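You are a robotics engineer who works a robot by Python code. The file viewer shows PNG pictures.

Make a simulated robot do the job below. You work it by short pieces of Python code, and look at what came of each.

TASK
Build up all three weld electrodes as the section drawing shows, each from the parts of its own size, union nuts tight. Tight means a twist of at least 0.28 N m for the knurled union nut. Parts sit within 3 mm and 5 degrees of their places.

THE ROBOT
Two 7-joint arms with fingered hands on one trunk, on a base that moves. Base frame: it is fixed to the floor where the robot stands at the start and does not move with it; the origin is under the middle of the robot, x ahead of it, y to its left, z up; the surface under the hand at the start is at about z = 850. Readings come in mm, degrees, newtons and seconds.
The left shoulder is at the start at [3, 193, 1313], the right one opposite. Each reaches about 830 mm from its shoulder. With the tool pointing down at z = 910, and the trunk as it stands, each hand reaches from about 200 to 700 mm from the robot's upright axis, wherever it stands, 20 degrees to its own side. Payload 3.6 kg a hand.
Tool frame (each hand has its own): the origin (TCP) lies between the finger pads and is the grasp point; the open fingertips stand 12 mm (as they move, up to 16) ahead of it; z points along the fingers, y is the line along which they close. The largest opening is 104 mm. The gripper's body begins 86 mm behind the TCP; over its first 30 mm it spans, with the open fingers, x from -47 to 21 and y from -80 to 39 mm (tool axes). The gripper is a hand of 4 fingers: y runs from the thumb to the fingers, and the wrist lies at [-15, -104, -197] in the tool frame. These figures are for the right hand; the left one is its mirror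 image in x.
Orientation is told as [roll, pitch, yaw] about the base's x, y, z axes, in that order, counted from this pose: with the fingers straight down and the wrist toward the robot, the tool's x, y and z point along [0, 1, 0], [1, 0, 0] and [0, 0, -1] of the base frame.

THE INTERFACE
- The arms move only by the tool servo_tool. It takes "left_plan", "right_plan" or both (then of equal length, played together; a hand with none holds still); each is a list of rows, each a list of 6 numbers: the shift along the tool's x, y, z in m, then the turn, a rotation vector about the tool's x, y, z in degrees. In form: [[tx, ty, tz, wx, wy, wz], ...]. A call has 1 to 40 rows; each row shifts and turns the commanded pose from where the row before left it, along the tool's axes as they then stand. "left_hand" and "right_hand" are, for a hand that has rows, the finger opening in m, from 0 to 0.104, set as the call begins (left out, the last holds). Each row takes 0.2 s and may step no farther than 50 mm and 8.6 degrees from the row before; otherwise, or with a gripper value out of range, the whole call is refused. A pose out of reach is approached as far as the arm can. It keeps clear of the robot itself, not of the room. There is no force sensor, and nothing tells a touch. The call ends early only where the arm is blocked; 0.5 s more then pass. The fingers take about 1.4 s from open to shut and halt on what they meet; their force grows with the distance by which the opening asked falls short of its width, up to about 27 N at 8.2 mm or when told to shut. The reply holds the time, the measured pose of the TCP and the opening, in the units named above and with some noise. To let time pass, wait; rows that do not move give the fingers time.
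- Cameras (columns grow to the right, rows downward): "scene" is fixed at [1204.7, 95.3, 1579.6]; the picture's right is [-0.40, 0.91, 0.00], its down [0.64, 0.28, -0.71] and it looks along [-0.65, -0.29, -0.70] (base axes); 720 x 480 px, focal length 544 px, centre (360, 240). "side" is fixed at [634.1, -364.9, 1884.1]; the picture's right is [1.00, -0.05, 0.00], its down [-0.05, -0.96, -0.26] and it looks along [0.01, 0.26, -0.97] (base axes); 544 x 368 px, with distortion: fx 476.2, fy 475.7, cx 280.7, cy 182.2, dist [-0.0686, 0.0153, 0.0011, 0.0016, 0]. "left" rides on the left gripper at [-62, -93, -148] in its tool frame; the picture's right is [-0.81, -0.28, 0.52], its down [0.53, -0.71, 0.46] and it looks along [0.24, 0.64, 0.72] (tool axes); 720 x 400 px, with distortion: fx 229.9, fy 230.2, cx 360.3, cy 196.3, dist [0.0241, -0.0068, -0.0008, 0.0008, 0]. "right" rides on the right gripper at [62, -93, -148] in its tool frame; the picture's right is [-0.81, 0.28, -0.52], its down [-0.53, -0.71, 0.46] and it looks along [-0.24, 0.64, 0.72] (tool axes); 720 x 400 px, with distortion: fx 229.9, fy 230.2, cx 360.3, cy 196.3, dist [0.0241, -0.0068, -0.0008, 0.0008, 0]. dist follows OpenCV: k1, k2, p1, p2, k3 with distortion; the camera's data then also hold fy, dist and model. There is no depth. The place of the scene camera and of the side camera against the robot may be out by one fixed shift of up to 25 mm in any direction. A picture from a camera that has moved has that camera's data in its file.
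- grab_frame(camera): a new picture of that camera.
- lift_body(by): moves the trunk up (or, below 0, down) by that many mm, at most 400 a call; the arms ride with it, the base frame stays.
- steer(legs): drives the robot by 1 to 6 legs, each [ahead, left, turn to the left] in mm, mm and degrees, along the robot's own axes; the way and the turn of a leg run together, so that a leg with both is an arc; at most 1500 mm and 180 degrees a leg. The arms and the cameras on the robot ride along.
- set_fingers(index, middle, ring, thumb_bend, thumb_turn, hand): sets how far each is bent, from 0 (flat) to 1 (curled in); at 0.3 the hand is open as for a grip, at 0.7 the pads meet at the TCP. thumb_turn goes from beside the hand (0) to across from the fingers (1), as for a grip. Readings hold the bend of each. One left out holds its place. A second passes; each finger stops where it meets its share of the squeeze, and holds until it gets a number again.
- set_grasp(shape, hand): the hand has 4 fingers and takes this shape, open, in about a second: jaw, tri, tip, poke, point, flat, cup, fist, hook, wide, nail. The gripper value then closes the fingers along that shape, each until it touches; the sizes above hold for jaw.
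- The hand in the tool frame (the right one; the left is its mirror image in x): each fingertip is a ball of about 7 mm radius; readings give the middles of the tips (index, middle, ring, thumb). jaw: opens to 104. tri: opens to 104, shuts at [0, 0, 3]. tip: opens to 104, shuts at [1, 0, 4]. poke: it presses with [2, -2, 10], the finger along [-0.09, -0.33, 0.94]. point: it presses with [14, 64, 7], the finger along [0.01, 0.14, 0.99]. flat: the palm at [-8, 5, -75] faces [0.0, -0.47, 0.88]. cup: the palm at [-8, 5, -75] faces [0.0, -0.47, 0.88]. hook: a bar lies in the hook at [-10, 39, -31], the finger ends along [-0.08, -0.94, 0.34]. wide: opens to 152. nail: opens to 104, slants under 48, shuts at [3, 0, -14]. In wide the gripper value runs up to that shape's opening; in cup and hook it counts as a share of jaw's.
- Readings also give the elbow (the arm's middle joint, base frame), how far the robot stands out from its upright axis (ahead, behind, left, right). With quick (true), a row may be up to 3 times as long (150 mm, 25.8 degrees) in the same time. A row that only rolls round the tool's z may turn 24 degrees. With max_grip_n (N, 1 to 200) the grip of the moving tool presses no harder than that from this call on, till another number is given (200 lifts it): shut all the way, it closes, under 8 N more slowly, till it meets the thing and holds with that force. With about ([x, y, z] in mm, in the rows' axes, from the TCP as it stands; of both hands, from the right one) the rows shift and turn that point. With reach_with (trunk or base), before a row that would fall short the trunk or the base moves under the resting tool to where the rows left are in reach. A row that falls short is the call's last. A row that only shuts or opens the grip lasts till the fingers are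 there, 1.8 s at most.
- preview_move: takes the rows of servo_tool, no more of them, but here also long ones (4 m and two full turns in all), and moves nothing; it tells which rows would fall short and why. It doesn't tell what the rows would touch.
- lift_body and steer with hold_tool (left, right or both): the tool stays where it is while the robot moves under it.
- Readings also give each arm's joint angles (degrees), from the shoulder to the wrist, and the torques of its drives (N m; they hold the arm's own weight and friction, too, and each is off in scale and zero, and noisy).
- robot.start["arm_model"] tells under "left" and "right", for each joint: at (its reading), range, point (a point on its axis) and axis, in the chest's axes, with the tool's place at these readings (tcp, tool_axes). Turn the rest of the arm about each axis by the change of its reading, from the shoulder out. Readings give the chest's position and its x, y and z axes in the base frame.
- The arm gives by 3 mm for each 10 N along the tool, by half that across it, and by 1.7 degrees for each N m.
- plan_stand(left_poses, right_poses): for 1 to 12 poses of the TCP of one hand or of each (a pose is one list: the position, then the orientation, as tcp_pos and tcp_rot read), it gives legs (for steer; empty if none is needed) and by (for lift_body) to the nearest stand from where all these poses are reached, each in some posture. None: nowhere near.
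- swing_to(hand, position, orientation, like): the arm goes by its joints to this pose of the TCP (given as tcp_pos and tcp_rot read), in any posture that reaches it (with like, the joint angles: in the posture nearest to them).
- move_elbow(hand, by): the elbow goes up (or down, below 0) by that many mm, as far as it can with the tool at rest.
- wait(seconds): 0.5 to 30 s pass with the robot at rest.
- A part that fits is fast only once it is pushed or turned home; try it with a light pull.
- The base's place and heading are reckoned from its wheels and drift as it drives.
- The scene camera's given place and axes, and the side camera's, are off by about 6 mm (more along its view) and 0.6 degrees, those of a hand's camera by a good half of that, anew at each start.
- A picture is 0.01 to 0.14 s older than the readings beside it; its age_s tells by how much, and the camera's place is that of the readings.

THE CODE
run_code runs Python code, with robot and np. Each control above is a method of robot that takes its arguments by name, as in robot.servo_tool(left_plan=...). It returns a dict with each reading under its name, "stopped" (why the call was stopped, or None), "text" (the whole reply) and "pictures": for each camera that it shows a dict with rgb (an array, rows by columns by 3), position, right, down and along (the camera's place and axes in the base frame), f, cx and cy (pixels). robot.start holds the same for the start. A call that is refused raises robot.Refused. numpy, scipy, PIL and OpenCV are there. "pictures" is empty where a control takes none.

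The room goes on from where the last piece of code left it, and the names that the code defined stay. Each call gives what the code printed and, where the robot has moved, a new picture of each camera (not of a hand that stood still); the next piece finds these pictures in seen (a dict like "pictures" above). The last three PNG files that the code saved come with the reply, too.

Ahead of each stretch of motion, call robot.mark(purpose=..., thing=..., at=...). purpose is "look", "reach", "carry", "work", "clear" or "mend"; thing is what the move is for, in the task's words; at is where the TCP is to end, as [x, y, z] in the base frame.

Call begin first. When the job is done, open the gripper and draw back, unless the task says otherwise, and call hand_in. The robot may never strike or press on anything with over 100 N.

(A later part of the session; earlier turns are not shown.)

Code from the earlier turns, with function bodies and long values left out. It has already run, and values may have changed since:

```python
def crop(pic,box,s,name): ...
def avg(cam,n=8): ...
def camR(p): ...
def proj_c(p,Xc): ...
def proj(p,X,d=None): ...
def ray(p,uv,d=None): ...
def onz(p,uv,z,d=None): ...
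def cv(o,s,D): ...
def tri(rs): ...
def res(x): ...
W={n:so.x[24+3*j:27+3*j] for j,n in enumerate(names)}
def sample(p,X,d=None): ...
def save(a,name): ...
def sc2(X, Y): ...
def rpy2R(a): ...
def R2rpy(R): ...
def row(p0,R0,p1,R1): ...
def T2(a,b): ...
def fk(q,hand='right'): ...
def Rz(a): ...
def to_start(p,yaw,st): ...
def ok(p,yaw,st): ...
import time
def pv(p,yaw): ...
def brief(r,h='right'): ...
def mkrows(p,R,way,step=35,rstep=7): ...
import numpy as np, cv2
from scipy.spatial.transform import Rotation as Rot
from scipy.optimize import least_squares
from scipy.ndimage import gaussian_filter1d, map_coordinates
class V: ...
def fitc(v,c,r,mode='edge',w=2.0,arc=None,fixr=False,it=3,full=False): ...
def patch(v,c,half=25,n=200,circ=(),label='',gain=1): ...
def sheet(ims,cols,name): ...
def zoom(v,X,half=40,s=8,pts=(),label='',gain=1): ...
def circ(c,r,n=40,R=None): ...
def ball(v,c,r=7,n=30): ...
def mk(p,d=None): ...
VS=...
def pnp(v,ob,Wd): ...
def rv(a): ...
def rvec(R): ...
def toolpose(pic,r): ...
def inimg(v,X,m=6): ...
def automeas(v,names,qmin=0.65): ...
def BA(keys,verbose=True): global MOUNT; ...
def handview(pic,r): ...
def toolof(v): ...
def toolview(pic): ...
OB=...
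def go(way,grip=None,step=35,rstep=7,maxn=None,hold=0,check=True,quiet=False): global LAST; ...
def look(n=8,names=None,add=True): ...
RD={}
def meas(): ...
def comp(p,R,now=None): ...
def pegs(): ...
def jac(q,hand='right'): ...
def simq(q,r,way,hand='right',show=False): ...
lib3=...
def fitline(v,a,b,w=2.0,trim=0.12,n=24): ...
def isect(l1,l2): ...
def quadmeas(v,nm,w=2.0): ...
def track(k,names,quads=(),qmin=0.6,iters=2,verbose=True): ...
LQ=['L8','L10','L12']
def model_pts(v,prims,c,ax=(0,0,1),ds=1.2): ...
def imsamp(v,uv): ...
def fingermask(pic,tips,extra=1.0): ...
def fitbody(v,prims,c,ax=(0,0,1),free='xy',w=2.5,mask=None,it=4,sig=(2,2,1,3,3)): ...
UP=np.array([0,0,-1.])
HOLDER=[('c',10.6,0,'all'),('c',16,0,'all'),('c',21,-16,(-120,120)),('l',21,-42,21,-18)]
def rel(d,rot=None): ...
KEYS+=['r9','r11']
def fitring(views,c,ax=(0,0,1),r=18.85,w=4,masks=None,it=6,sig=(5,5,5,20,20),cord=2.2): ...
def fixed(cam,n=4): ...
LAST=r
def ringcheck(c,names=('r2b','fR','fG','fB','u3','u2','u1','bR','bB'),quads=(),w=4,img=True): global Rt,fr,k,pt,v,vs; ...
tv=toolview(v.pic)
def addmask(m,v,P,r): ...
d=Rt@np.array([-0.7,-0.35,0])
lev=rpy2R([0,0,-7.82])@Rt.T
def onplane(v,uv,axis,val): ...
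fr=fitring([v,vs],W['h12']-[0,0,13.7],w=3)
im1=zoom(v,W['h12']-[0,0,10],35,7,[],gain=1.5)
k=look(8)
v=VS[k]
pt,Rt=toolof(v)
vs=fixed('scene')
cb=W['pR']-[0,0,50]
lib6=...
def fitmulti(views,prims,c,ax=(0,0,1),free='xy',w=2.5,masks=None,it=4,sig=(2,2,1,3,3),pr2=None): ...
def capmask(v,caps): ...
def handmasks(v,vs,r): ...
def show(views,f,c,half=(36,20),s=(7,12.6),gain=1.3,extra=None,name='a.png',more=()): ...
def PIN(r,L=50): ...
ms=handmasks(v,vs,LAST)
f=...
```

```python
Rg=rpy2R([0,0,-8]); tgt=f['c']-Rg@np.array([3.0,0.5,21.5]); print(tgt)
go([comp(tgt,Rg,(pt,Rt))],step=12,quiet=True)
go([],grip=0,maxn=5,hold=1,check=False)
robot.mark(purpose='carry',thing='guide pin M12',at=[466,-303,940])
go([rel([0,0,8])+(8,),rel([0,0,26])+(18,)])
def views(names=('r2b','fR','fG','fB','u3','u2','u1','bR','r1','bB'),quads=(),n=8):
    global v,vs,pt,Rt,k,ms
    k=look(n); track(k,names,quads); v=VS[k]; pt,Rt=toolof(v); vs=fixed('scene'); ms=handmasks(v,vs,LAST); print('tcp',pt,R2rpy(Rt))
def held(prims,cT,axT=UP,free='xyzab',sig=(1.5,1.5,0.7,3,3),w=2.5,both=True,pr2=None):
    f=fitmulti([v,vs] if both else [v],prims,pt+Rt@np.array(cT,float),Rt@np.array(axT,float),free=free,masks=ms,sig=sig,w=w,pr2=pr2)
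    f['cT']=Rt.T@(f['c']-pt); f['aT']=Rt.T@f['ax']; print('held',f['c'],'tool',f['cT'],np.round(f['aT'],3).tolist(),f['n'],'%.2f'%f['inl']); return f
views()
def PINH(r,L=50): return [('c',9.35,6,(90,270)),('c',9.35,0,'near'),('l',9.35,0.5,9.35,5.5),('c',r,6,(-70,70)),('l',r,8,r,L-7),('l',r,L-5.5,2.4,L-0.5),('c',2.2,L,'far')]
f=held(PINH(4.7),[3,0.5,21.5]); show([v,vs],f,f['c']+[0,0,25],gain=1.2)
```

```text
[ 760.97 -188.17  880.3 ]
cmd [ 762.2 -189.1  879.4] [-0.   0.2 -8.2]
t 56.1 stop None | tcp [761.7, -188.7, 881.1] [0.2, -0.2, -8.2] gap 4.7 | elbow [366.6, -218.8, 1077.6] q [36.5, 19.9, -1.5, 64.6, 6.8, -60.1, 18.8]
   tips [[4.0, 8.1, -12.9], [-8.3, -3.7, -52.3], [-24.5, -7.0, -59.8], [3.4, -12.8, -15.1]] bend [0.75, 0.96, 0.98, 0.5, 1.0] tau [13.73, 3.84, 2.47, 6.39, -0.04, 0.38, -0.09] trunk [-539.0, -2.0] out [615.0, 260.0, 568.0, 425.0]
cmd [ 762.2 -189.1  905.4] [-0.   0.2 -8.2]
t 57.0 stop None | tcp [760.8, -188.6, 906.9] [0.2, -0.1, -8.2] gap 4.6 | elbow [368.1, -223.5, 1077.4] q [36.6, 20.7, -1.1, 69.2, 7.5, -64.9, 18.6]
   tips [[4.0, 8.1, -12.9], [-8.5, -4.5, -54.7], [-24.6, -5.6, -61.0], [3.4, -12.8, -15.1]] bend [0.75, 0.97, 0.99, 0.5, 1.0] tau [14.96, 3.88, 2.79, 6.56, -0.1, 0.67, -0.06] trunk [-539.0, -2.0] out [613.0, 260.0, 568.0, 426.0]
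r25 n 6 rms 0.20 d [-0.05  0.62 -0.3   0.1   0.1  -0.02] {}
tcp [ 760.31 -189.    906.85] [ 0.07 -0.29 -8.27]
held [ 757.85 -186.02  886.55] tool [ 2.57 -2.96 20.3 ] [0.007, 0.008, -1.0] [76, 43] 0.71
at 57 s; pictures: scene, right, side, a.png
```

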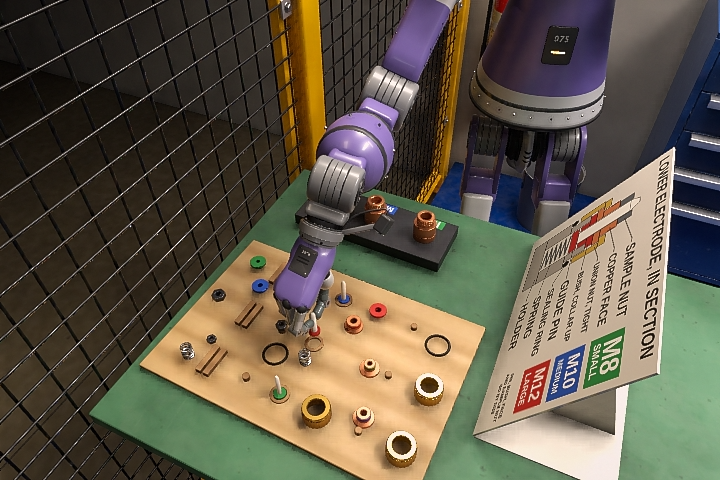

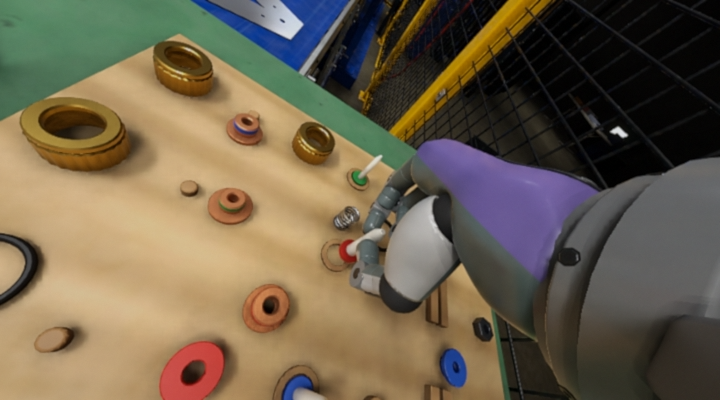

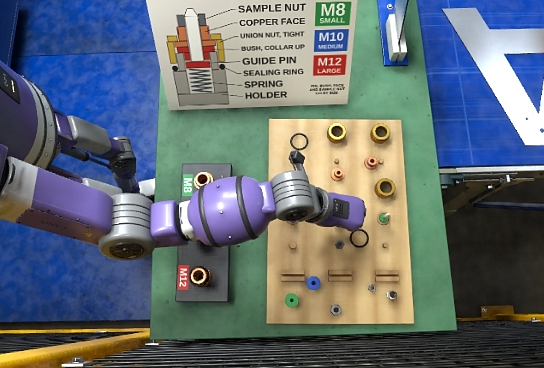

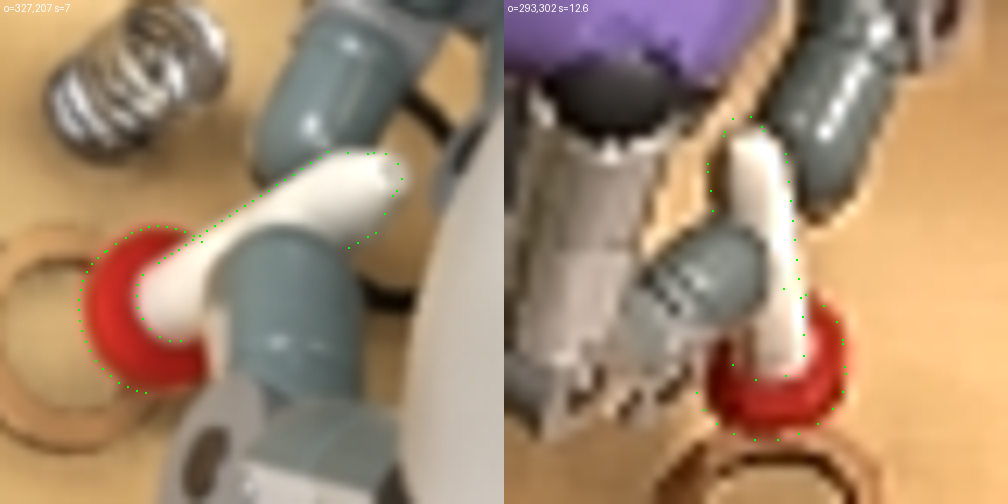

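```python
cT=f['cT']; aT=f['aT']
Rg=rpy2R([-0.2,0.4,-8.1]); p=W['h12']+[0,0,6]-rpy2R([0,0,-8])@cT+[0.6,-0.7,0.5]
go([([740,-198,935],[0,0.3,-8.2],30),([620,-245,965],[0,0.3,-8.2],45),([495,-295,967],Rg,40),(p,Rg,16)])
views(['h8','h10','bR','r2b'],['L8','L10'])
f=held(PINH(4.7),cT,aT,sig=(1,1,0.3,2,2))
def holderfit(n,occ=(),prims=None):
    m=ms[0].copy()
    for a,b,r in occ: m|=capmask(v,[(a,b,r)])
    fh=fitmulti([v],HOLDER if prims is None else prims,W[n],masks=[m]); print('holder fit-map',fh['c']-W[n],fh['n'],'%.2f'%fh['inl'],'tool',Rt.T@(fh['c']-pt)); return fh
HOLDR=[('c',10.6,0,'all'),('c',16,0,(90,270)),('l',21,-42,21,-20)]
fh=holderfit('h12',[(f['c']+[0,0,2],f['c']+[0,0,4],10.5),(f['c'],f['c']+[0,0,50],5.5)],HOLDR)
print('to go',W['h12']-f['c'])
show([v,vs],f,f['c']+[0,0,10],gain=1.3,extra=[model_pts(x,HOLDR,W['h12'])[0] for x in (v,vs)])
```

```text
cmd [ 468.9 -304.5  955.7] [-0.2  0.4 -8.1]
t 59.5 stop None | tcp [467.7, -304.9, 956.2] [0.0, -0.2, -8.3] gap 3.1 | elbow [90.5, -318.3, 1054.7] q [-23.4, 21.1, 35.4, 134.5, 27.3, -78.3, 13.9]
   tips [[2.9, 7.6, -12.4], [-8.9, -1.4, -56.8], [-25.1, -4.6, -64.6], [3.4, -12.8, -15.1]] bend [0.75, 1.0, 1.0, 0.5, 1.0] tau [0.71, 5.14, 4.01, 5.43, -0.07, 0.58, -0.03] trunk [-539.0, -2.0] out [479.0, 260.0, 568.0, 460.0]
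r26 n 9 rms 0.09 d [-0.33 -0.46  0.53  0.04  0.04 -0.16] {}
tcp [ 468.44 -304.3   955.9 ] [-0.14 -0.24 -8.2 ]
held [ 464.58 -300.89  935.8 ] tool [ 2.88 -4.39 20.07] [-0.014, 0.041, -0.999] [78, 53] 0.79
holder fit-map [ 0.15 -0.3   0.  ] [70] 0.84 tool [ 2.86 -3.1  26.94]
to go [ 1.16  0.08 -6.86]
at 60 s; pictures: scene, right, side, a.png
```

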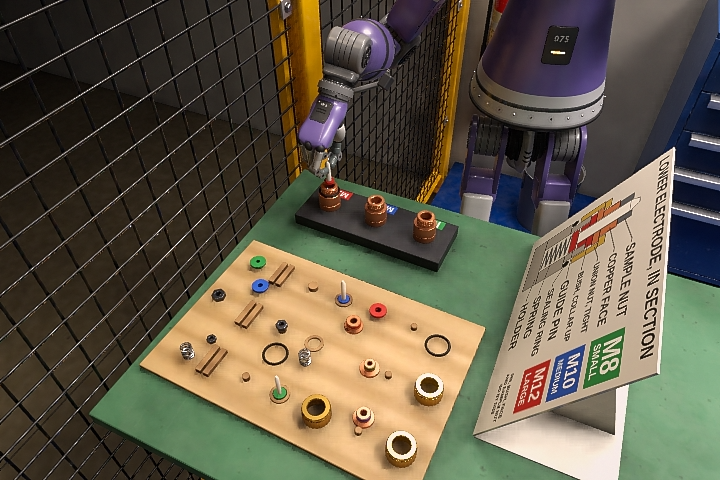

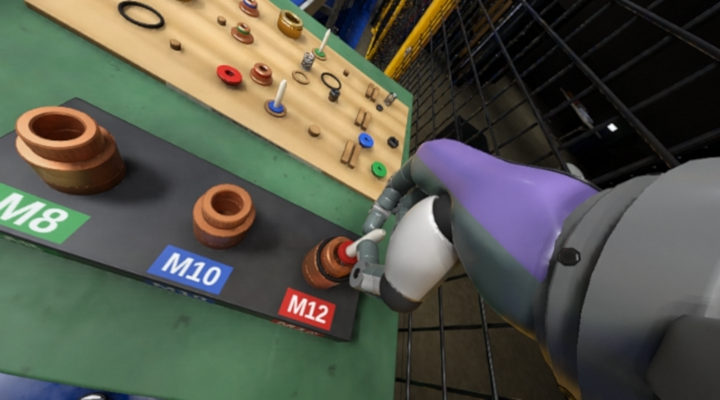

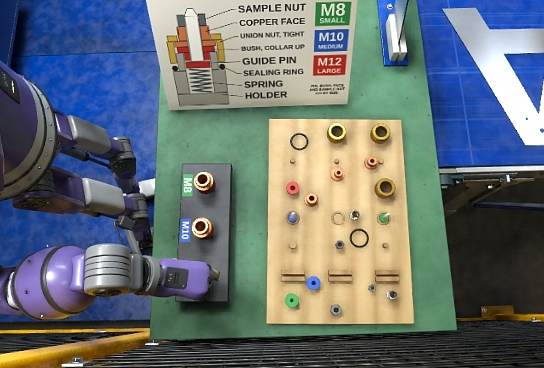

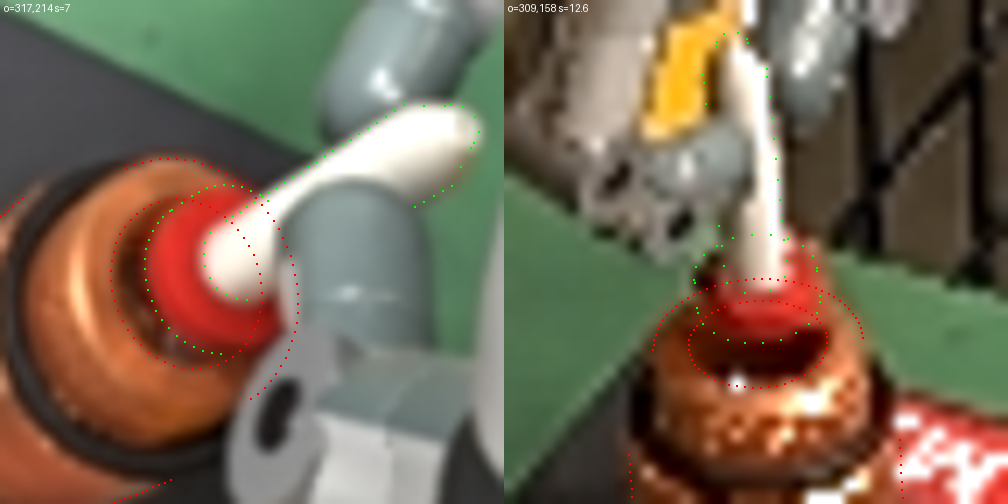

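```python
def alignpose(f,target,level=1.0):
    a=f['ax']/np.linalg.norm(f['ax']); w_=np.cross(a,[0,0,1]); Q=Rot.from_rotvec(w_*level).as_matrix()
    Rn=Q@Rt; return comp(np.array(target,float)-Rn@f['cT'],Rn,(pt,Rt))
H=W['h12']+[0.3,-0.15,0]
go([alignpose(f,H+[0,0,3])+(4,),alignpose(f,H+[0,0,-4])+(3.5,),alignpose(f,H+[0,0,-13])+(5,)])
views(['h8','h10','bR','r2b'],['L8','L10'],5)
PINS=lambda r,L=50,z0=22:[('l',r,z0,r,L-7),('l',r,L-5.5,2.4,L-0.5),('c',2.2,L,'far')]
f2=held(PINS(4.7),f['cT'],f['aT'],sig=(1,1,2,2,2)); print(f2['c']-W['h12'],f2['ax'])
show([v,vs],f2,f2['c']+[0,0,25],gain=1.3)
```

```text
cmd [ 469.7 -304.2  936.1] [-0.9 -1.7 -8.1]
t 60.8 stop None | tcp [468.3, -304.2, 935.9] [-0.6, -1.9, -8.2] gap 3.1 | elbow [78.8, -305.0, 1053.2] q [-24.5, 17.9, 33.7, 132.6, 23.9, -72.5, 11.8]
   tips [[2.9, 7.6, -12.4], [-8.9, -1.4, -56.8], [-25.1, -4.6, -64.6], [3.4, -12.8, -15.1]] bend [0.75, 1.0, 1.0, 0.5, 1.0] tau [-0.44, 4.7, 4.0, 6.29, -0.12, 0.48, -0.03] trunk [-539.0, -2.0] out [479.0, 260.0, 568.0, 458.0]
r27 n 8 rms 0.09 d [ 0.02 -0.1   0.25  0.04  0.07 -0.07] {}
tcp [ 469.   -303.86  936.02] [-0.72 -2.01 -8.17]
held [ 465.72 -300.76  915.46] tool [ 2.85 -4.4  20.38] [-0.015, 0.043, -0.999] [27, 16] 0.86
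[ -0.02   0.04 -13.49] [ 0.01 -0.    1.  ]
at 61 s; pictures: scene, right, side, a.png
```

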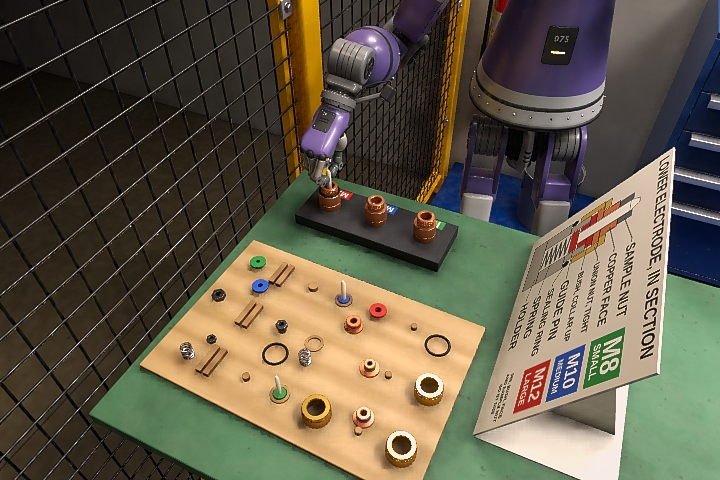

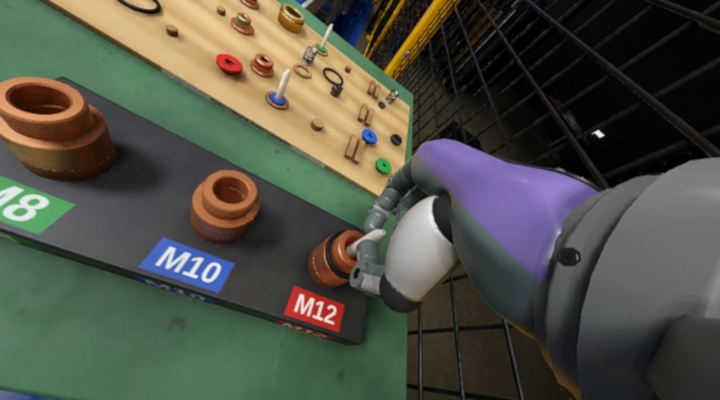

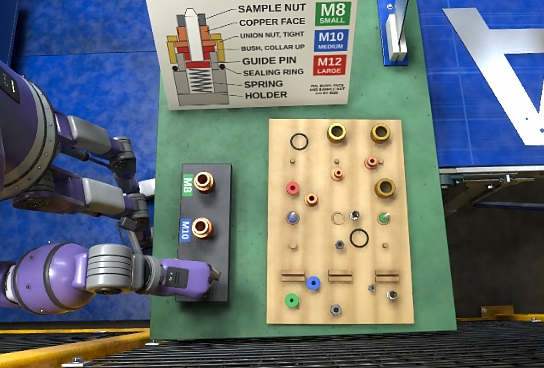

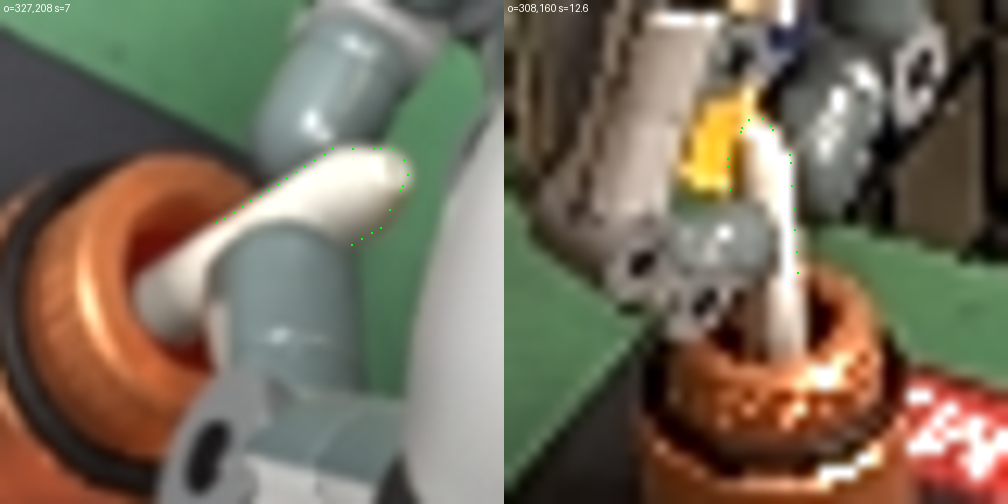

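```python
robot.mark(purpose='clear',thing='guide pin M12',at=[470,-303,972])
go([],grip=26,hold=1,check=False,quiet=True)
go([rel([0,0,18])+(18,),([470,-303,974],[0,0,-8],20)],quiet=True)
views(['h8','h10','bR','r2b'],['L8','L10'],6)
f2=fitmulti([v,vs],PINS(4.7,50,18),W['h12']-[0,0,14],free='xyzab',masks=ms,sig=(1,1,3,3,3)); print('pin',f2['c']-W['h12'],f2['ax'],f2['n'],f2['inl'])
im1=zoom(v,W['h12']+[0,0,5],36,7,[(f2['P'][0],(0,255,0))],gain=1.3)
robot.mark(purpose='reach',thing='bush M12',at=[666,-115,873])
go([([510,-262,980],[0,0,-2]),([610,-165,962],[0,0,12],45)],quiet=True)
LAST=robot.set_grasp(shape='tri',hand='right')
go([([650,-126,925],[0,0,18]),([665,-116,892],[0,0,18],14)],grip=42)
views()
BUSH=[('c',14.3,12,(80,280)),('c',14.3,7,'near'),('c',5.3,12,'all')]
ZB=W['A'][2]
f=fitmulti([v,vs],BUSH,W['bR']-[0,0,12],free='xyz',masks=ms,sig=(2,2,1,1,1)); print(f['c'],W['bR'],f['n'],f['inl'],Rt.T@(f['c']-pt))
show([v,vs],f,f['c']+[0,0,12],more=[im1])
```

```text
r28 n 10 rms 0.06 d [ 0.2   0.39  0.38  0.    0.04 -0.02] {}
tcp [ 468.59 -303.49  972.66] [ 0.06 -0.4  -7.73]
pin [ -0.35   0.2  -13.27] [0.01 0.   1.  ] [42, 22] 0.828125
cmd [ 665. -116.  892.] [ 0.  0. 18.]
t 68.0 stop None | tcp [664.0, -115.5, 892.7] [0.0, -0.6, 18.3] gap 41.6 | elbow [298.1, -254.5, 1042.1] q [20.0, 23.6, -5.5, 92.9, 22.8, -66.9, 3.6]
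   tips [[8.4, 26.4, 4.2], [-8.0, 28.5, 4.4], [-25.6, -7.3, -54.6], [0.4, -29.9, 3.1]] bend [0.54, 0.54, 0.95, 0.53, 1.0] tau [10.19, 3.7, 3.97, 6.85, -0.07, 0.76, 0.02] trunk [-539.0, -2.0] out [552.0, 260.0, 568.0, 378.0]
r29 n 3 rms 0.05 d [-0.22 -0.25  0.38 -0.02 -0.01  0.2 ] {}
tcp [ 664.58 -115.08  892.06] [ 0.08 -0.62 18.06]
[ 668.31 -115.79  856.94] [ 666.22 -115.19  871.41] [102, 2] 0.8846153846153846 [-1.88  2.94 35.15]
at 68 s; pictures: scene, right, side, a.png
```

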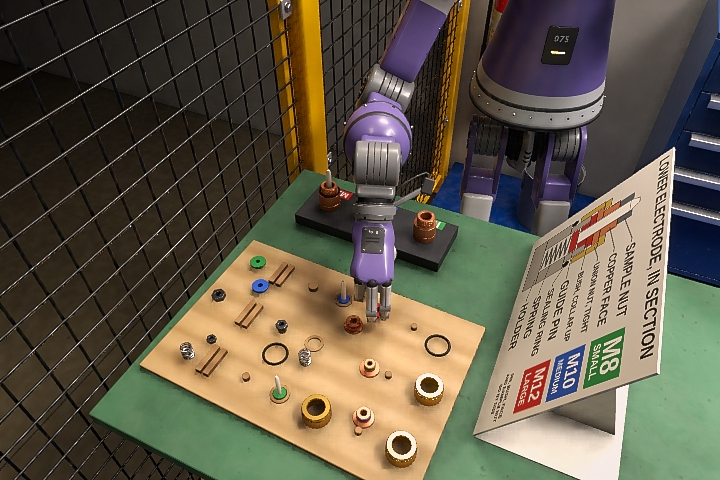

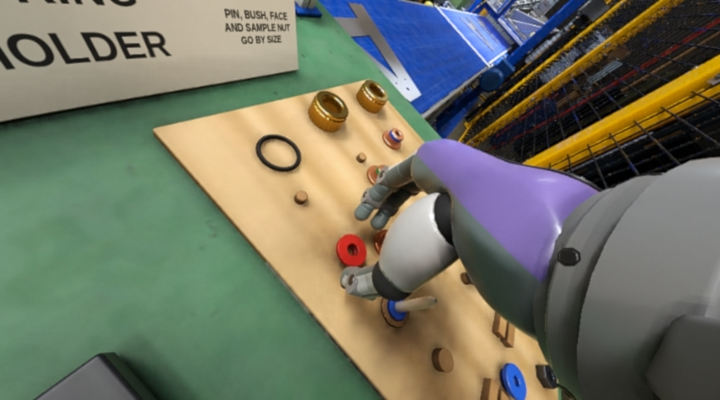

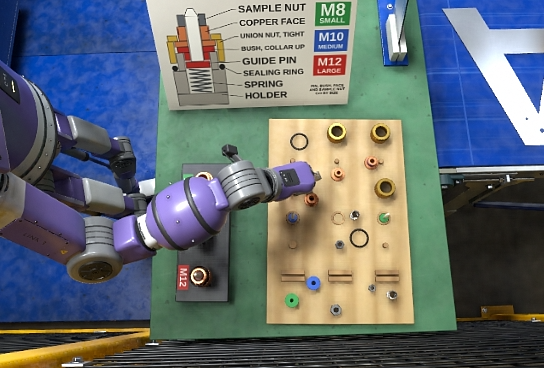

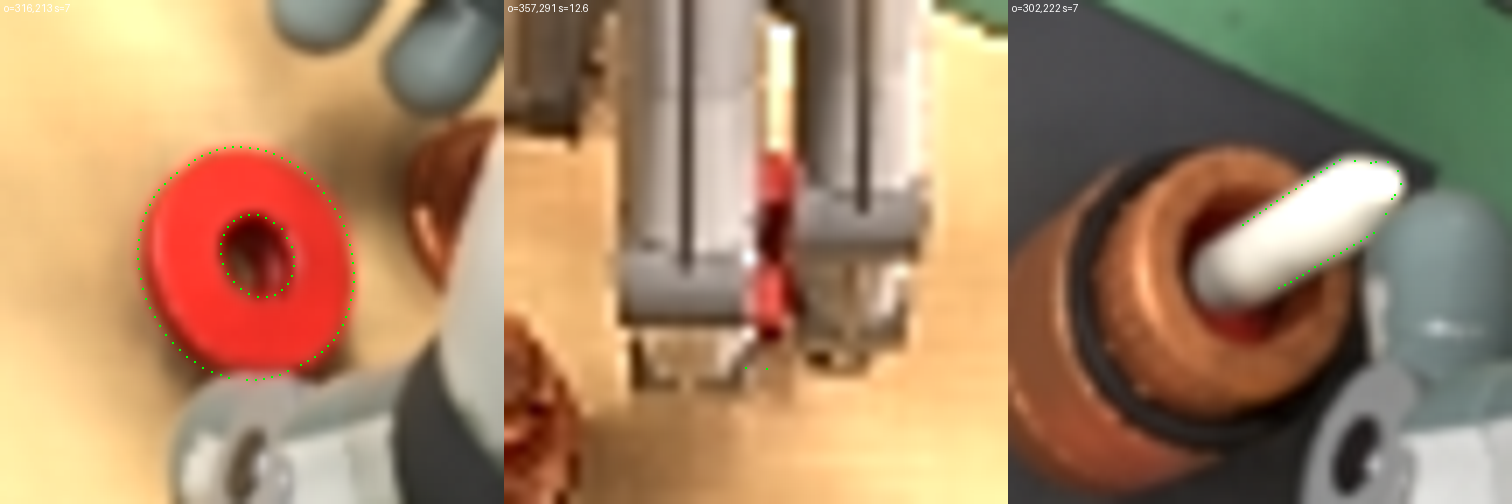

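```python
BUSH=[('c',14.1,12,(80,280)),('c',14.1,7.3,'near'),('c',5.3,12,'all')]
f=fitmulti([v],BUSH,W['bR']-[0,0,12],free='xy',masks=ms); print(f['c'],W['bR'],f['n'],f['inl'],Rt.T@(f['c']-pt))
Rg=rpy2R([0,0,18]); tgt=f['c']+[0,0,9.5]-Rg@np.array([0.1,1.3,3.7]); print(tgt)
go([comp(tgt,Rg,(pt,Rt))],step=10,quiet=True)
go([],grip=0,maxn=5,hold=1,check=False)
robot.mark(purpose='carry',thing='bush M12',at=[465,-301,945])
go([rel([0,0,6])+(6,),rel([0,0,24])+(18,)])
views()
BUSHH=BUSH+[('c',9.5,0,(-60,60))]
f=held(BUSHH,[0.1,1.3,13.2],sig=(1.5,1.5,0.2,3,3),both=False); show([v],f,f['c']+[0,0,10])
```

```text
[ 666.67 -115.26  859.41] [ 666.22 -115.19  871.41] [102] 0.8823529411764706 [-0.87  1.58 32.67]
[ 665.47 -115.76  872.61]
cmd [ 665.9 -116.7  872.5] [-0.1  0.6 17.9]
t 70.4 stop None | tcp [666.0, -115.4, 872.3] [-0.1, -0.1, 18.1] gap 20.8 | elbow [300.7, -251.2, 1042.7] q [20.0, 22.9, -6.1, 89.2, 22.4, -63.7, 2.7]
   tips [[8.9, 17.3, 3.7], [-9.1, 16.8, 4.3], [-24.5, -6.4, -57.0], [0.5, -20.5, 2.6]] bend [0.62, 0.62, 0.96, 0.61, 1.0] tau [10.58, 3.94, 4.05, 6.53, -0.02, 0.69, 0.03] trunk [-539.0, -2.0] out [546.0, 260.0, 568.0, 374.0]
cmd [ 665.9 -116.7  896.5] [-0.1  0.6 17.9]
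t 71.3 stop None | tcp [665.2, -115.8, 895.5] [-0.1, -0.1, 18.1] gap 19.1 | elbow [298.2, -256.5, 1046.2] q [20.7, 23.8, -5.6, 92.9, 22.9, -67.8, 3.7]
   tips [[7.0, 16.8, 4.7], [-9.1, 16.8, 4.3], [-25.3, -6.7, -62.9], [0.3, -19.4, 2.9]] bend [0.62, 0.62, 1.0, 0.61, 1.0] tau [11.23, 4.33, 3.78, 6.07, 0.07, 0.61, -0.07] trunk [-539.0, -2.0] out [545.0, 260.0, 568.0, 379.0]
r30 n 2 rms 0.11 d [ 0.32 -0.35  0.01  0.18  0.03 -0.08] {}
tcp [ 665.81 -115.49  896.35] [-0.12 -0.29 18.18]
held [ 666.11 -117.09  883.17] tool [-1.59 -0.29 13.19] [0.063, 0.042, -0.997] [92] 0.65
at 71 s; pictures: scene, right, side, a.png
```

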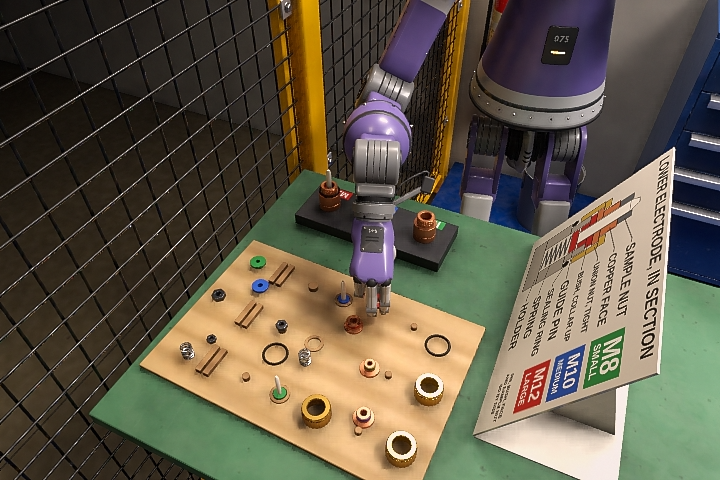

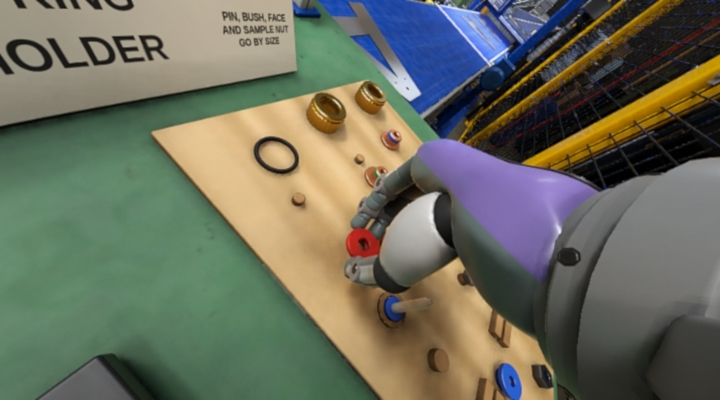

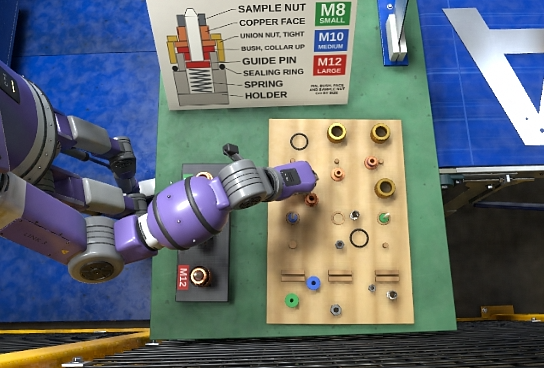

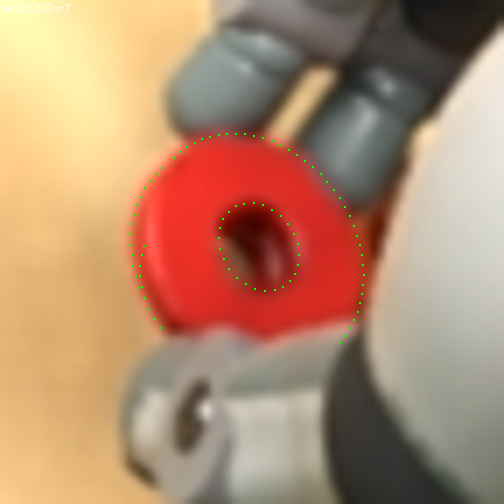

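```python
f=held(BUSH,[0.1,1.3,13.2],sig=(1.5,1.5,0.1,3,3),both=False)
cT=f['cT']; aT=f['aT']; pinb=f2['c'].copy(); tip=pinb+f2['ax']*50; print(tip)
Rg=rpy2R([-0.1,0.4,-8.1]); p=tip+[0,0,5]-rpy2R([0,0,-8])@cT+[0.6,-0.5,0.3]
go([([650,-128,935],[0,0.5,16],35),([580,-195,980],[0,0.4,6],45),([490,-280,992],[0,0.4,-6],40),(p,Rg,17)])
views(['h8','h10','bB','r2b'],['L8','L10'])
f=held(BUSH,cT,aT,sig=(1.5,1.5,0.15,3,3),both=False)
ms2=[ms[0]|capmask(v,[(f['c']+[0,0,9],f['c']+[0,0,10],15)]),ms[1]]
fp=fitmulti([v,vs],[('l',4.7,16,4.7,43),('l',4.7,44.5,2.4,49.5)],pinb,f2['ax'],free='xyab',masks=ms2,sig=(0.5,0.5,1,1,1)); tip=fp['c']+fp['ax']*50
print('tip',tip,tip-W['h12'],fp['n'],fp['inl'],'to go',tip-f['c'])
sheet([zoom(x,f['c']+[0,0,-5],h_,s_,[(model_pts(x,BUSH,f['c'],f['ax'])[0],(0,255,0)),(fp['P'][i],(0,255,255))],gain=1.3) for i,(x,h_,s_) in enumerate([(v,42,6),(vs,24,10.5)])],2,'a.png')
```

```text
held [ 666.06 -117.03  883.16] tool [-1.51 -0.31 13.19] [0.056, 0.042, -0.998] [83] 0.65
[ 466.04 -300.42  965.67]
cmd [ 467.2 -299.5  984.2] [-0.1  0.4 -8.1]
t 74.0 stop None | tcp [465.1, -298.9, 981.5] [-0.1, 0.1, -7.8] gap 19.2 | elbow [97.2, -327.9, 1056.2] q [-22.3, 23.0, 37.3, 138.4, 29.5, -84.0, 15.5]
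   tips [[7.0, 16.8, 4.7], [-9.1, 16.8, 4.3], [-25.1, -5.2, -64.1], [0.3, -19.4, 2.9]] bend [0.62, 0.62, 1.0, 0.61, 1.0] tau [1.41, 5.94, 3.8, 5.23, -0.21, 0.51, 0.03] trunk [-539.0, -2.0] out [479.0, 260.0, 568.0, 454.0]
r31 n 12 rms 1.63 d [-1.01 -0.61 -0.12 -0.02  0.35 -0.21] {'h8': [0.0, -0.5], 'L8a': [6.0, 0.8], 'L8b': [5.1, 0.4], 'L8c': [-0.6, -0.1], 'L8d': [-0.6, -0.2]}
tcp [ 465.56 -298.78  981.78] [-0.52 -0.06 -7.81]
held [ 464.73 -299.89  968.61] tool [-1.09 -0.69 13.18] [0.027, 0.046, -0.999] [82] 0.66
tip [ 466.64 -300.08  965.66] [ 0.9   0.72 36.72] [18, 15] 0.7878787878787878 to go [ 1.91 -0.2  -2.95]
at 74 s; pictures: scene, right, side, a.png
```

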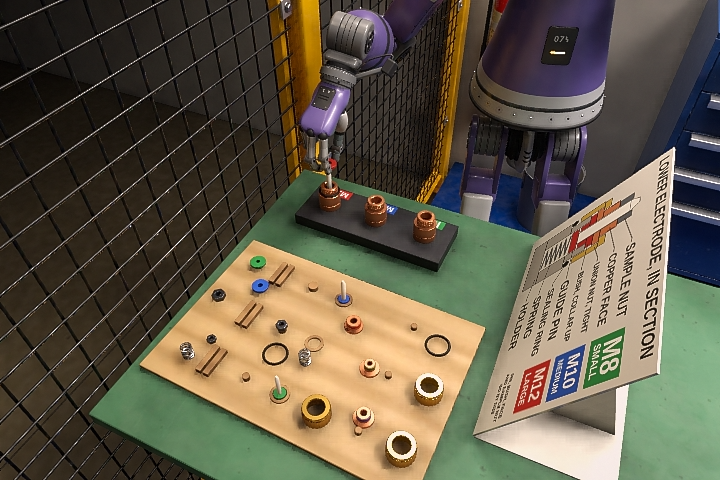

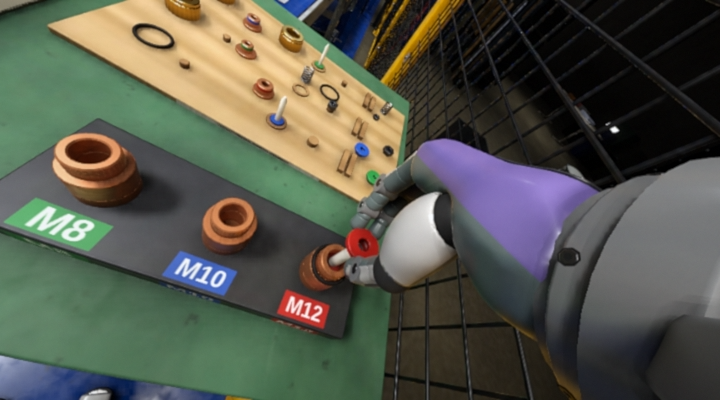

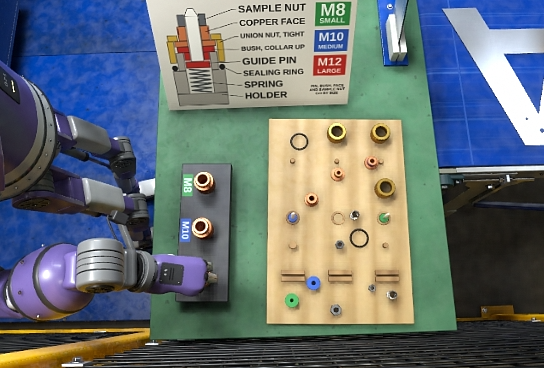

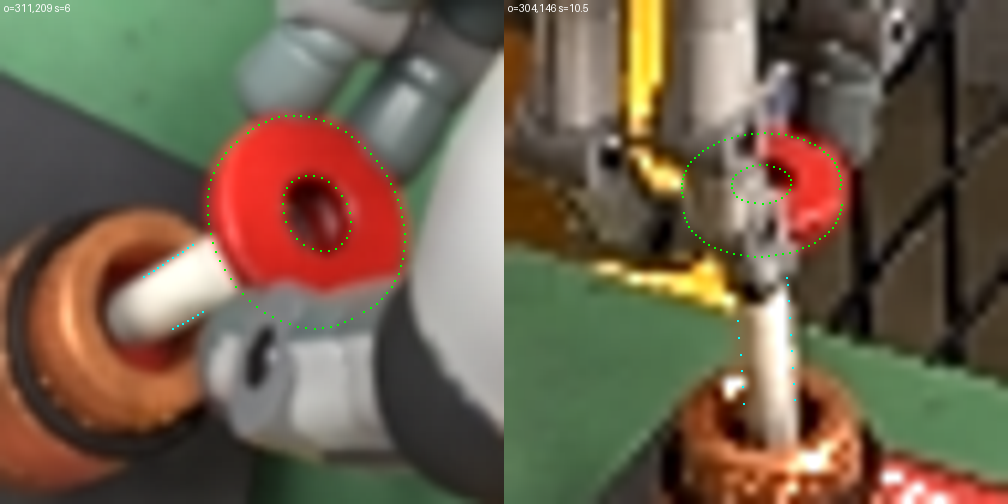

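```python
print({n:np.round(W[n],1).tolist() for n in W if n[0]=='L'})
ZP=np.median([W[n][2] for n in W if n[0]=='L'])
sheet([patch(VS[kk],np.array([438,-101,ZP]),36,300,[(W['L8'+c],0.3) for c in 'abcd'],kk) for kk in ['r0','r8','r28','r31']],4,'a.png')
```

```text
{'L8a': [427.3, -75.2, 876.5], 'L8b': [449.7, -75.8, 876.5], 'L8c': [445.7, -124.7, 879.3], 'L8d': [423.5, -123.6, 879.3], 'L10a': [421.0, -173.5, 879.4], 'L10b': [443.3, -174.5, 879.3], 'L10c': [440.8, -224.9, 879.3], 'L10d': [418.5, -223.8, 879.3], 'L12a': [415.9, -273.3, 879.3], 'L12b': [438.5, -274.4, 879.3], 'L12c': [435.9, -325.0, 879.3], 'L12d': [413.4, -323.9, 879.3]}
at 74 s; pictures: a.png
```

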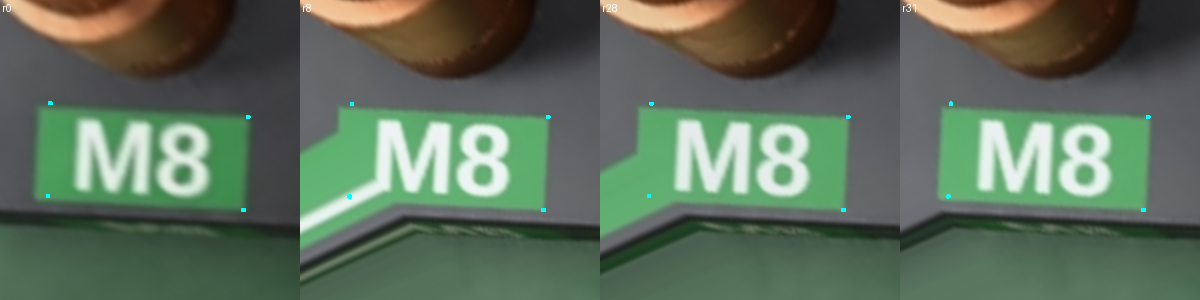

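```python
for c in 'ab': W['L8'+c]=VS['r0'].onz(OB['r0']['L8'+c],ZP)
lib3=lib3.replace("d=least_squares(f,d,loss='soft_l1').x; VS[k]=v0.moved(d)","d=least_squares(f,d,loss='soft_l1').x; VS[k]=v0.moved(d)\n        if i==iters:\n            o={n:o[n] for n in o if np.abs(VS[k].proj(W[n])-o[n]).max()<0.7}\n            if o: d=least_squares(f,d,loss='soft_l1').x; VS[k]=v0.moved(d)")
exec(lib3); open('lib3.py','w').write(lib3)
for kk in ['r26','r28','r31','r22']:
    VS[kk]=handview(VS[kk].pic,RD[kk]); track(kk,['h8','h10','bB','r2b','r1']+(['bR'] if kk!='r31' else []),['L8','L10']+(['L12'] if kk in('r31','r28','r26') else []))
for kk in ['r24','r29','r18']:
    VS[kk]=handview(VS[kk].pic,RD[kk]); track(kk,['r2b','fR','fG','fB','u3','u2','u1','bR','r1','bB','bG'])
KEYS+=['r26','r28','r31','r22','r24','r29','r18']
t0=time.time(); BA(KEYS); print(time.time()-t0)
print({n:np.round(W[n],1).tolist() for n in ['A','r1','r2b','bB','fR','u1','h8','h10','h12','L8a']})
```

```text
r26 n 14 rms 0.10 d [-0.43 -0.4   0.47  0.05  0.07 -0.15] {}
r28 n 16 rms 0.09 d [-0.07  0.24  0.28 -0.03  0.1  -0.05] {}
r31 n 17 rms 0.10 d [ 0.45 -0.3  -0.05 -0.01  0.09 -0.04] {}
r22 n 8 rms 0.07 d [ 1.09 -0.91  0.83 -0.01  0.04 -0.08] {}
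r24 n 6 rms 0.13 d [ 0.74 -0.71 -0.03  0.16  0.05 -0.05] {}
r29 n 3 rms 0.05 d [-0.22 -0.25  0.38 -0.02 -0.01  0.2 ] {}
r18 n 2 rms 0.07 d [-0.3  -0.22  0.49  0.09  0.04 -0.31] {}
scene rms 0.18 n 30  [('C', [-0.4, -0.9])]
side rms 0.14 n 25  []
left rms 0.34 n 28  [('u1', [-1.1, 0.2]), ('K2', [-0.4, 0.9])]
r0 rms 0.26 n 40 [ 0.3   0.18 -0.33 -0.   -0.06 -0.   -1.35 -0.6   0.21  0.06  0.05  0.03] [('u1', [0.1, -0.8]), ('K1', [0.1, -0.9])]
r2 rms 0.26 n 17 [ 0.04 -0.13  0.78  0.03 -0.04  0.02 -0.1   0.33 -0.09 -0.   -0.04 -0.02] [('u3', [1.0, -0.1])]
r3 rms 0.37 n 14 [-0.34  0.35 -0.61  0.02  0.08 -0.01 -0.23  0.36  0.25  0.02 -0.04  0.  ] [('u3', [0.9, -0.1]), ('pR', [-0.2, -1.2])]
r5 rms 0.29 n 6 [-0.61  0.36 -0.82 -0.02  0.05 -0.23 -0.92 -0.36  0.05  0.04  0.16  0.  ] []
r6 rms 0.10 n 5 [ 0.78 -0.55  0.74  0.06 -0.   -0.16 -0.27 -0.31 -0.   -0.05  0.01  0.11] []
r7 rms 0.04 n 5 [-0.2   0.22  0.26 -0.02 -0.04 -0.03 -0.19 -0.56 -0.49  0.04 -0.01  0.02] []
r8 rms 0.05 n 15 [ 1.1   0.69  0.24  0.08  0.03  0.06 -1.27 -0.19 -0.44  0.04  0.05 -0.02] []
r9 rms 0.05 n 13 [-0.55  0.55 -1.24 -0.07  0.04  0.09 -0.36 -0.66  0.27  0.05  0.09  0.06] []
r11 rms 0.08 n 3 [ 0.47 -0.19  0.36 -0.02 -0.08 -0.19  0.27  0.39  0.46  0.08 -0.01 -0.12] []
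r26 rms 0.07 n 14 [ 0.33  0.97 -0.3  -0.12 -0.03  0.07  0.5  -0.65  0.14 -0.07  0.01  0.1 ] []
r28 rms 0.06 n 16 [-0.51 -0.25 -0.21 -0.05  0.01 -0.07 -0.17  0.18 -0.38 -0.06 -0.03  0.02] []
r31 rms 0.07 n 17 [ 0.01 -0.14  0.24 -0.08 -0.04 -0.02 -0.23 -0.29  1.05  0.01  0.05 -0.02] []
r22 rms 0.05 n 8 [ 1.41 -0.77  0.24 -0.01 -0.08 -0.    0.18 -0.21  0.17 -0.03  0.1   0.03] []
r24 rms 0.11 n 6 [ 1.28 -0.37  1.91 -0.05 -0.12  0.03  0.22 -0.18 -1.18  0.11  0.01  0.13] []
r29 rms 0.09 n 3 [ 0.4   0.36 -0.48  0.    0.02 -0.26 -1.14  0.2   0.43  0.13  0.04 -0.03] []
r18 rms 0.02 n 2 [-0.08  0.42 -0.96 -0.04 -0.07  0.12 -0.74 -0.82  0.23 -0.03  0.11 -0.02] []
mount [ 5.07  1.46 -1.8  -0.34 -0.06  0.24] +- [0.52 0.54 1.04 0.06 0.05 0.06] {0: array([-1.03, -1.57,  0.22]), 1: array([-0.2 , -0.99,  0.17])}
15.6630117893219
{'A': [621.5, 56.5, 859.0], 'r1': [688.8, -4.1, 861.3], 'r2b': [802.6, -232.8, 862.8], 'bB': [697.8, -323.5, 870.9], 'fR': [706.3, -141.8, 875.8], 'u1': [774.0, 9.4, 883.1], 'h8': [476.3, -100.7, 928.5], 'h10': [470.7, -200.8, 928.2], 'h12': [465.8, -300.7, 928.4], 'L8a': [426.5, -73.1, 878.9]}
at 74 s; pictures: none, as the robot has not moved
```

```python
v=VS['r31']; pt,Rt=toolof(v); vs=V(vs.pic,VS['scene'].R,VS['scene'].t); ms=handmasks(v,vs,LAST); print(pt,R2rpy(Rt))
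f=held(BUSH,[-0.5,0,13.0],UP,sig=(1.5,1.5,0.5,3,3),both=True)
f1=held(BUSH,[-0.5,0,13.0],UP,sig=(1.5,1.5,0.1,3,3),both=False)
v28=VS['r28']; f2=fitmulti([v28,vs],PINS(4.5,50,18),W['h12']-[0,0,13.3],free='xyab',masks=[handmasks(v28,vs,RD['r28'])[0],ms[1]],sig=(1,1,3,3,3)); tip=f2['c']+f2['ax']*50; print('pin',f2['c']-W['h12'],'tip',tip-W['h12'],f2['n'],f2['inl'])
sheet([zoom(x,f['c']+[0,0,5],h_,s_,[(model_pts(x,BUSH,f['c'],f['ax'])[0],(0,255,0)),(model_pts(x,HOLDR,W['h12'])[0],(0,255,255))],gain=1.3) for i,(x,h_,s_) in enumerate([(v,32,8),(vs,26,10)])],2,'a.png')
```

```text
[ 465.11 -299.04  981.74] [-0.17  0.05 -7.82]
held [ 464.21 -299.39  969.16] tool [-0.43 -0.84 12.59] [0.001, 0.029, -1.0] [81, 27] 0.66
held [ 464.29 -299.72  968.75] tool [-0.75 -0.72 13.  ] [0.011, 0.045, -0.999] [82] 0.66
pin [  0.02   0.58 -13.3 ] tip [ 0.43  0.41 36.7 ] [43, 14] 0.5789473684210527
at 74 s; pictures: a.png
```

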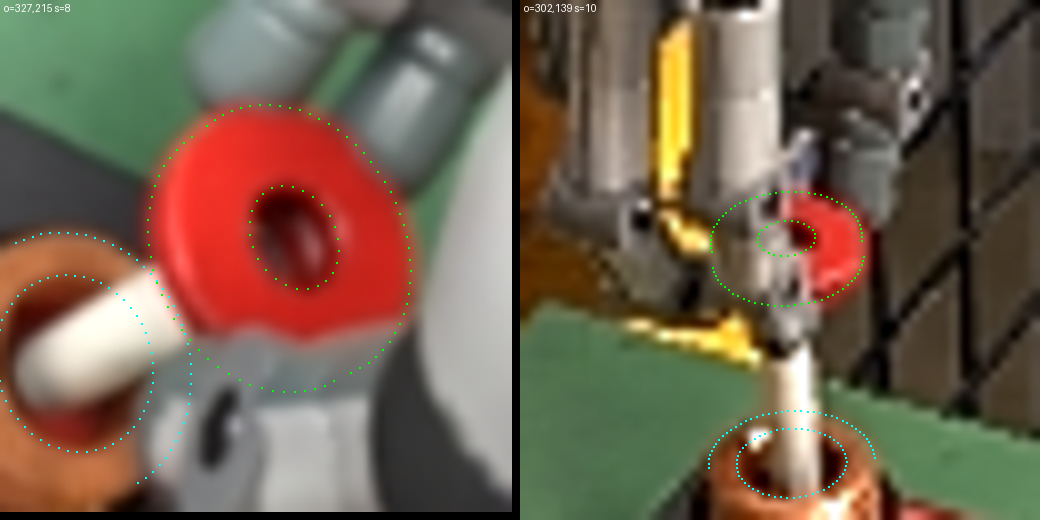

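```python
H=W['h12']
go([alignpose(f,np.r_[tip[:2],tip[2]+1],0.7)+(3,),alignpose(f,np.r_[tip[:2],tip[2]-12],0.7)+(4.5,),alignpose(f,H+[0.1,0.15,4],0.7)+(8,),alignpose(f,H+[0,0.1,-3.2],0.7)+(3.6,)])
views(['h8','h10','bB','r2b'],['L8','L10'],6)
f3=held(BUSH[:2],f['cT'],f['aT'],sig=(1.5,1.5,1,3,3),both=True); print(f3['c']-H,f3['ax'])
show([v,vs],f3,f3['c']+[0,0,15])
```

```text
cmd [ 468.5 -300.6  940.2] [ 0.1 -0.8 -8.1]
t 77.3 stop None | tcp [466.7, -300.2, 938.0] [0.3, -1.3, -7.9] gap 19.0 | elbow [77.6, -307.0, 1049.0] q [-24.5, 18.5, 34.1, 133.2, 25.5, -73.6, 12.2]
   tips [[9.1, 17.5, 3.8], [-9.1, 16.8, 4.3], [-24.9, -5.5, -62.3], [1.6, -21.4, 4.0]] bend [0.62, 0.62, 1.0, 0.62, 1.0] tau [0.75, 5.22, 3.64, 6.16, 0.01, 0.64, 0.04] trunk [-539.0, -2.0] out [479.0, 260.0, 568.0, 455.0]
r32 n 9 rms 0.09 d [ 0.15  0.1  -0.28  0.04  0.06 -0.02] {}
tcp [ 466.93 -300.23  938.64] [ 0.23 -1.37 -7.9 ]
held [ 465.23 -301.31  927.29] tool [-1.35 -1.81 11.31] [0.173, 0.114, -0.978] [55, 18] 0.64
[-0.55 -0.66 -1.09] [0.11 0.16 0.98]
at 77 s; pictures: scene, right, side, a.png
```

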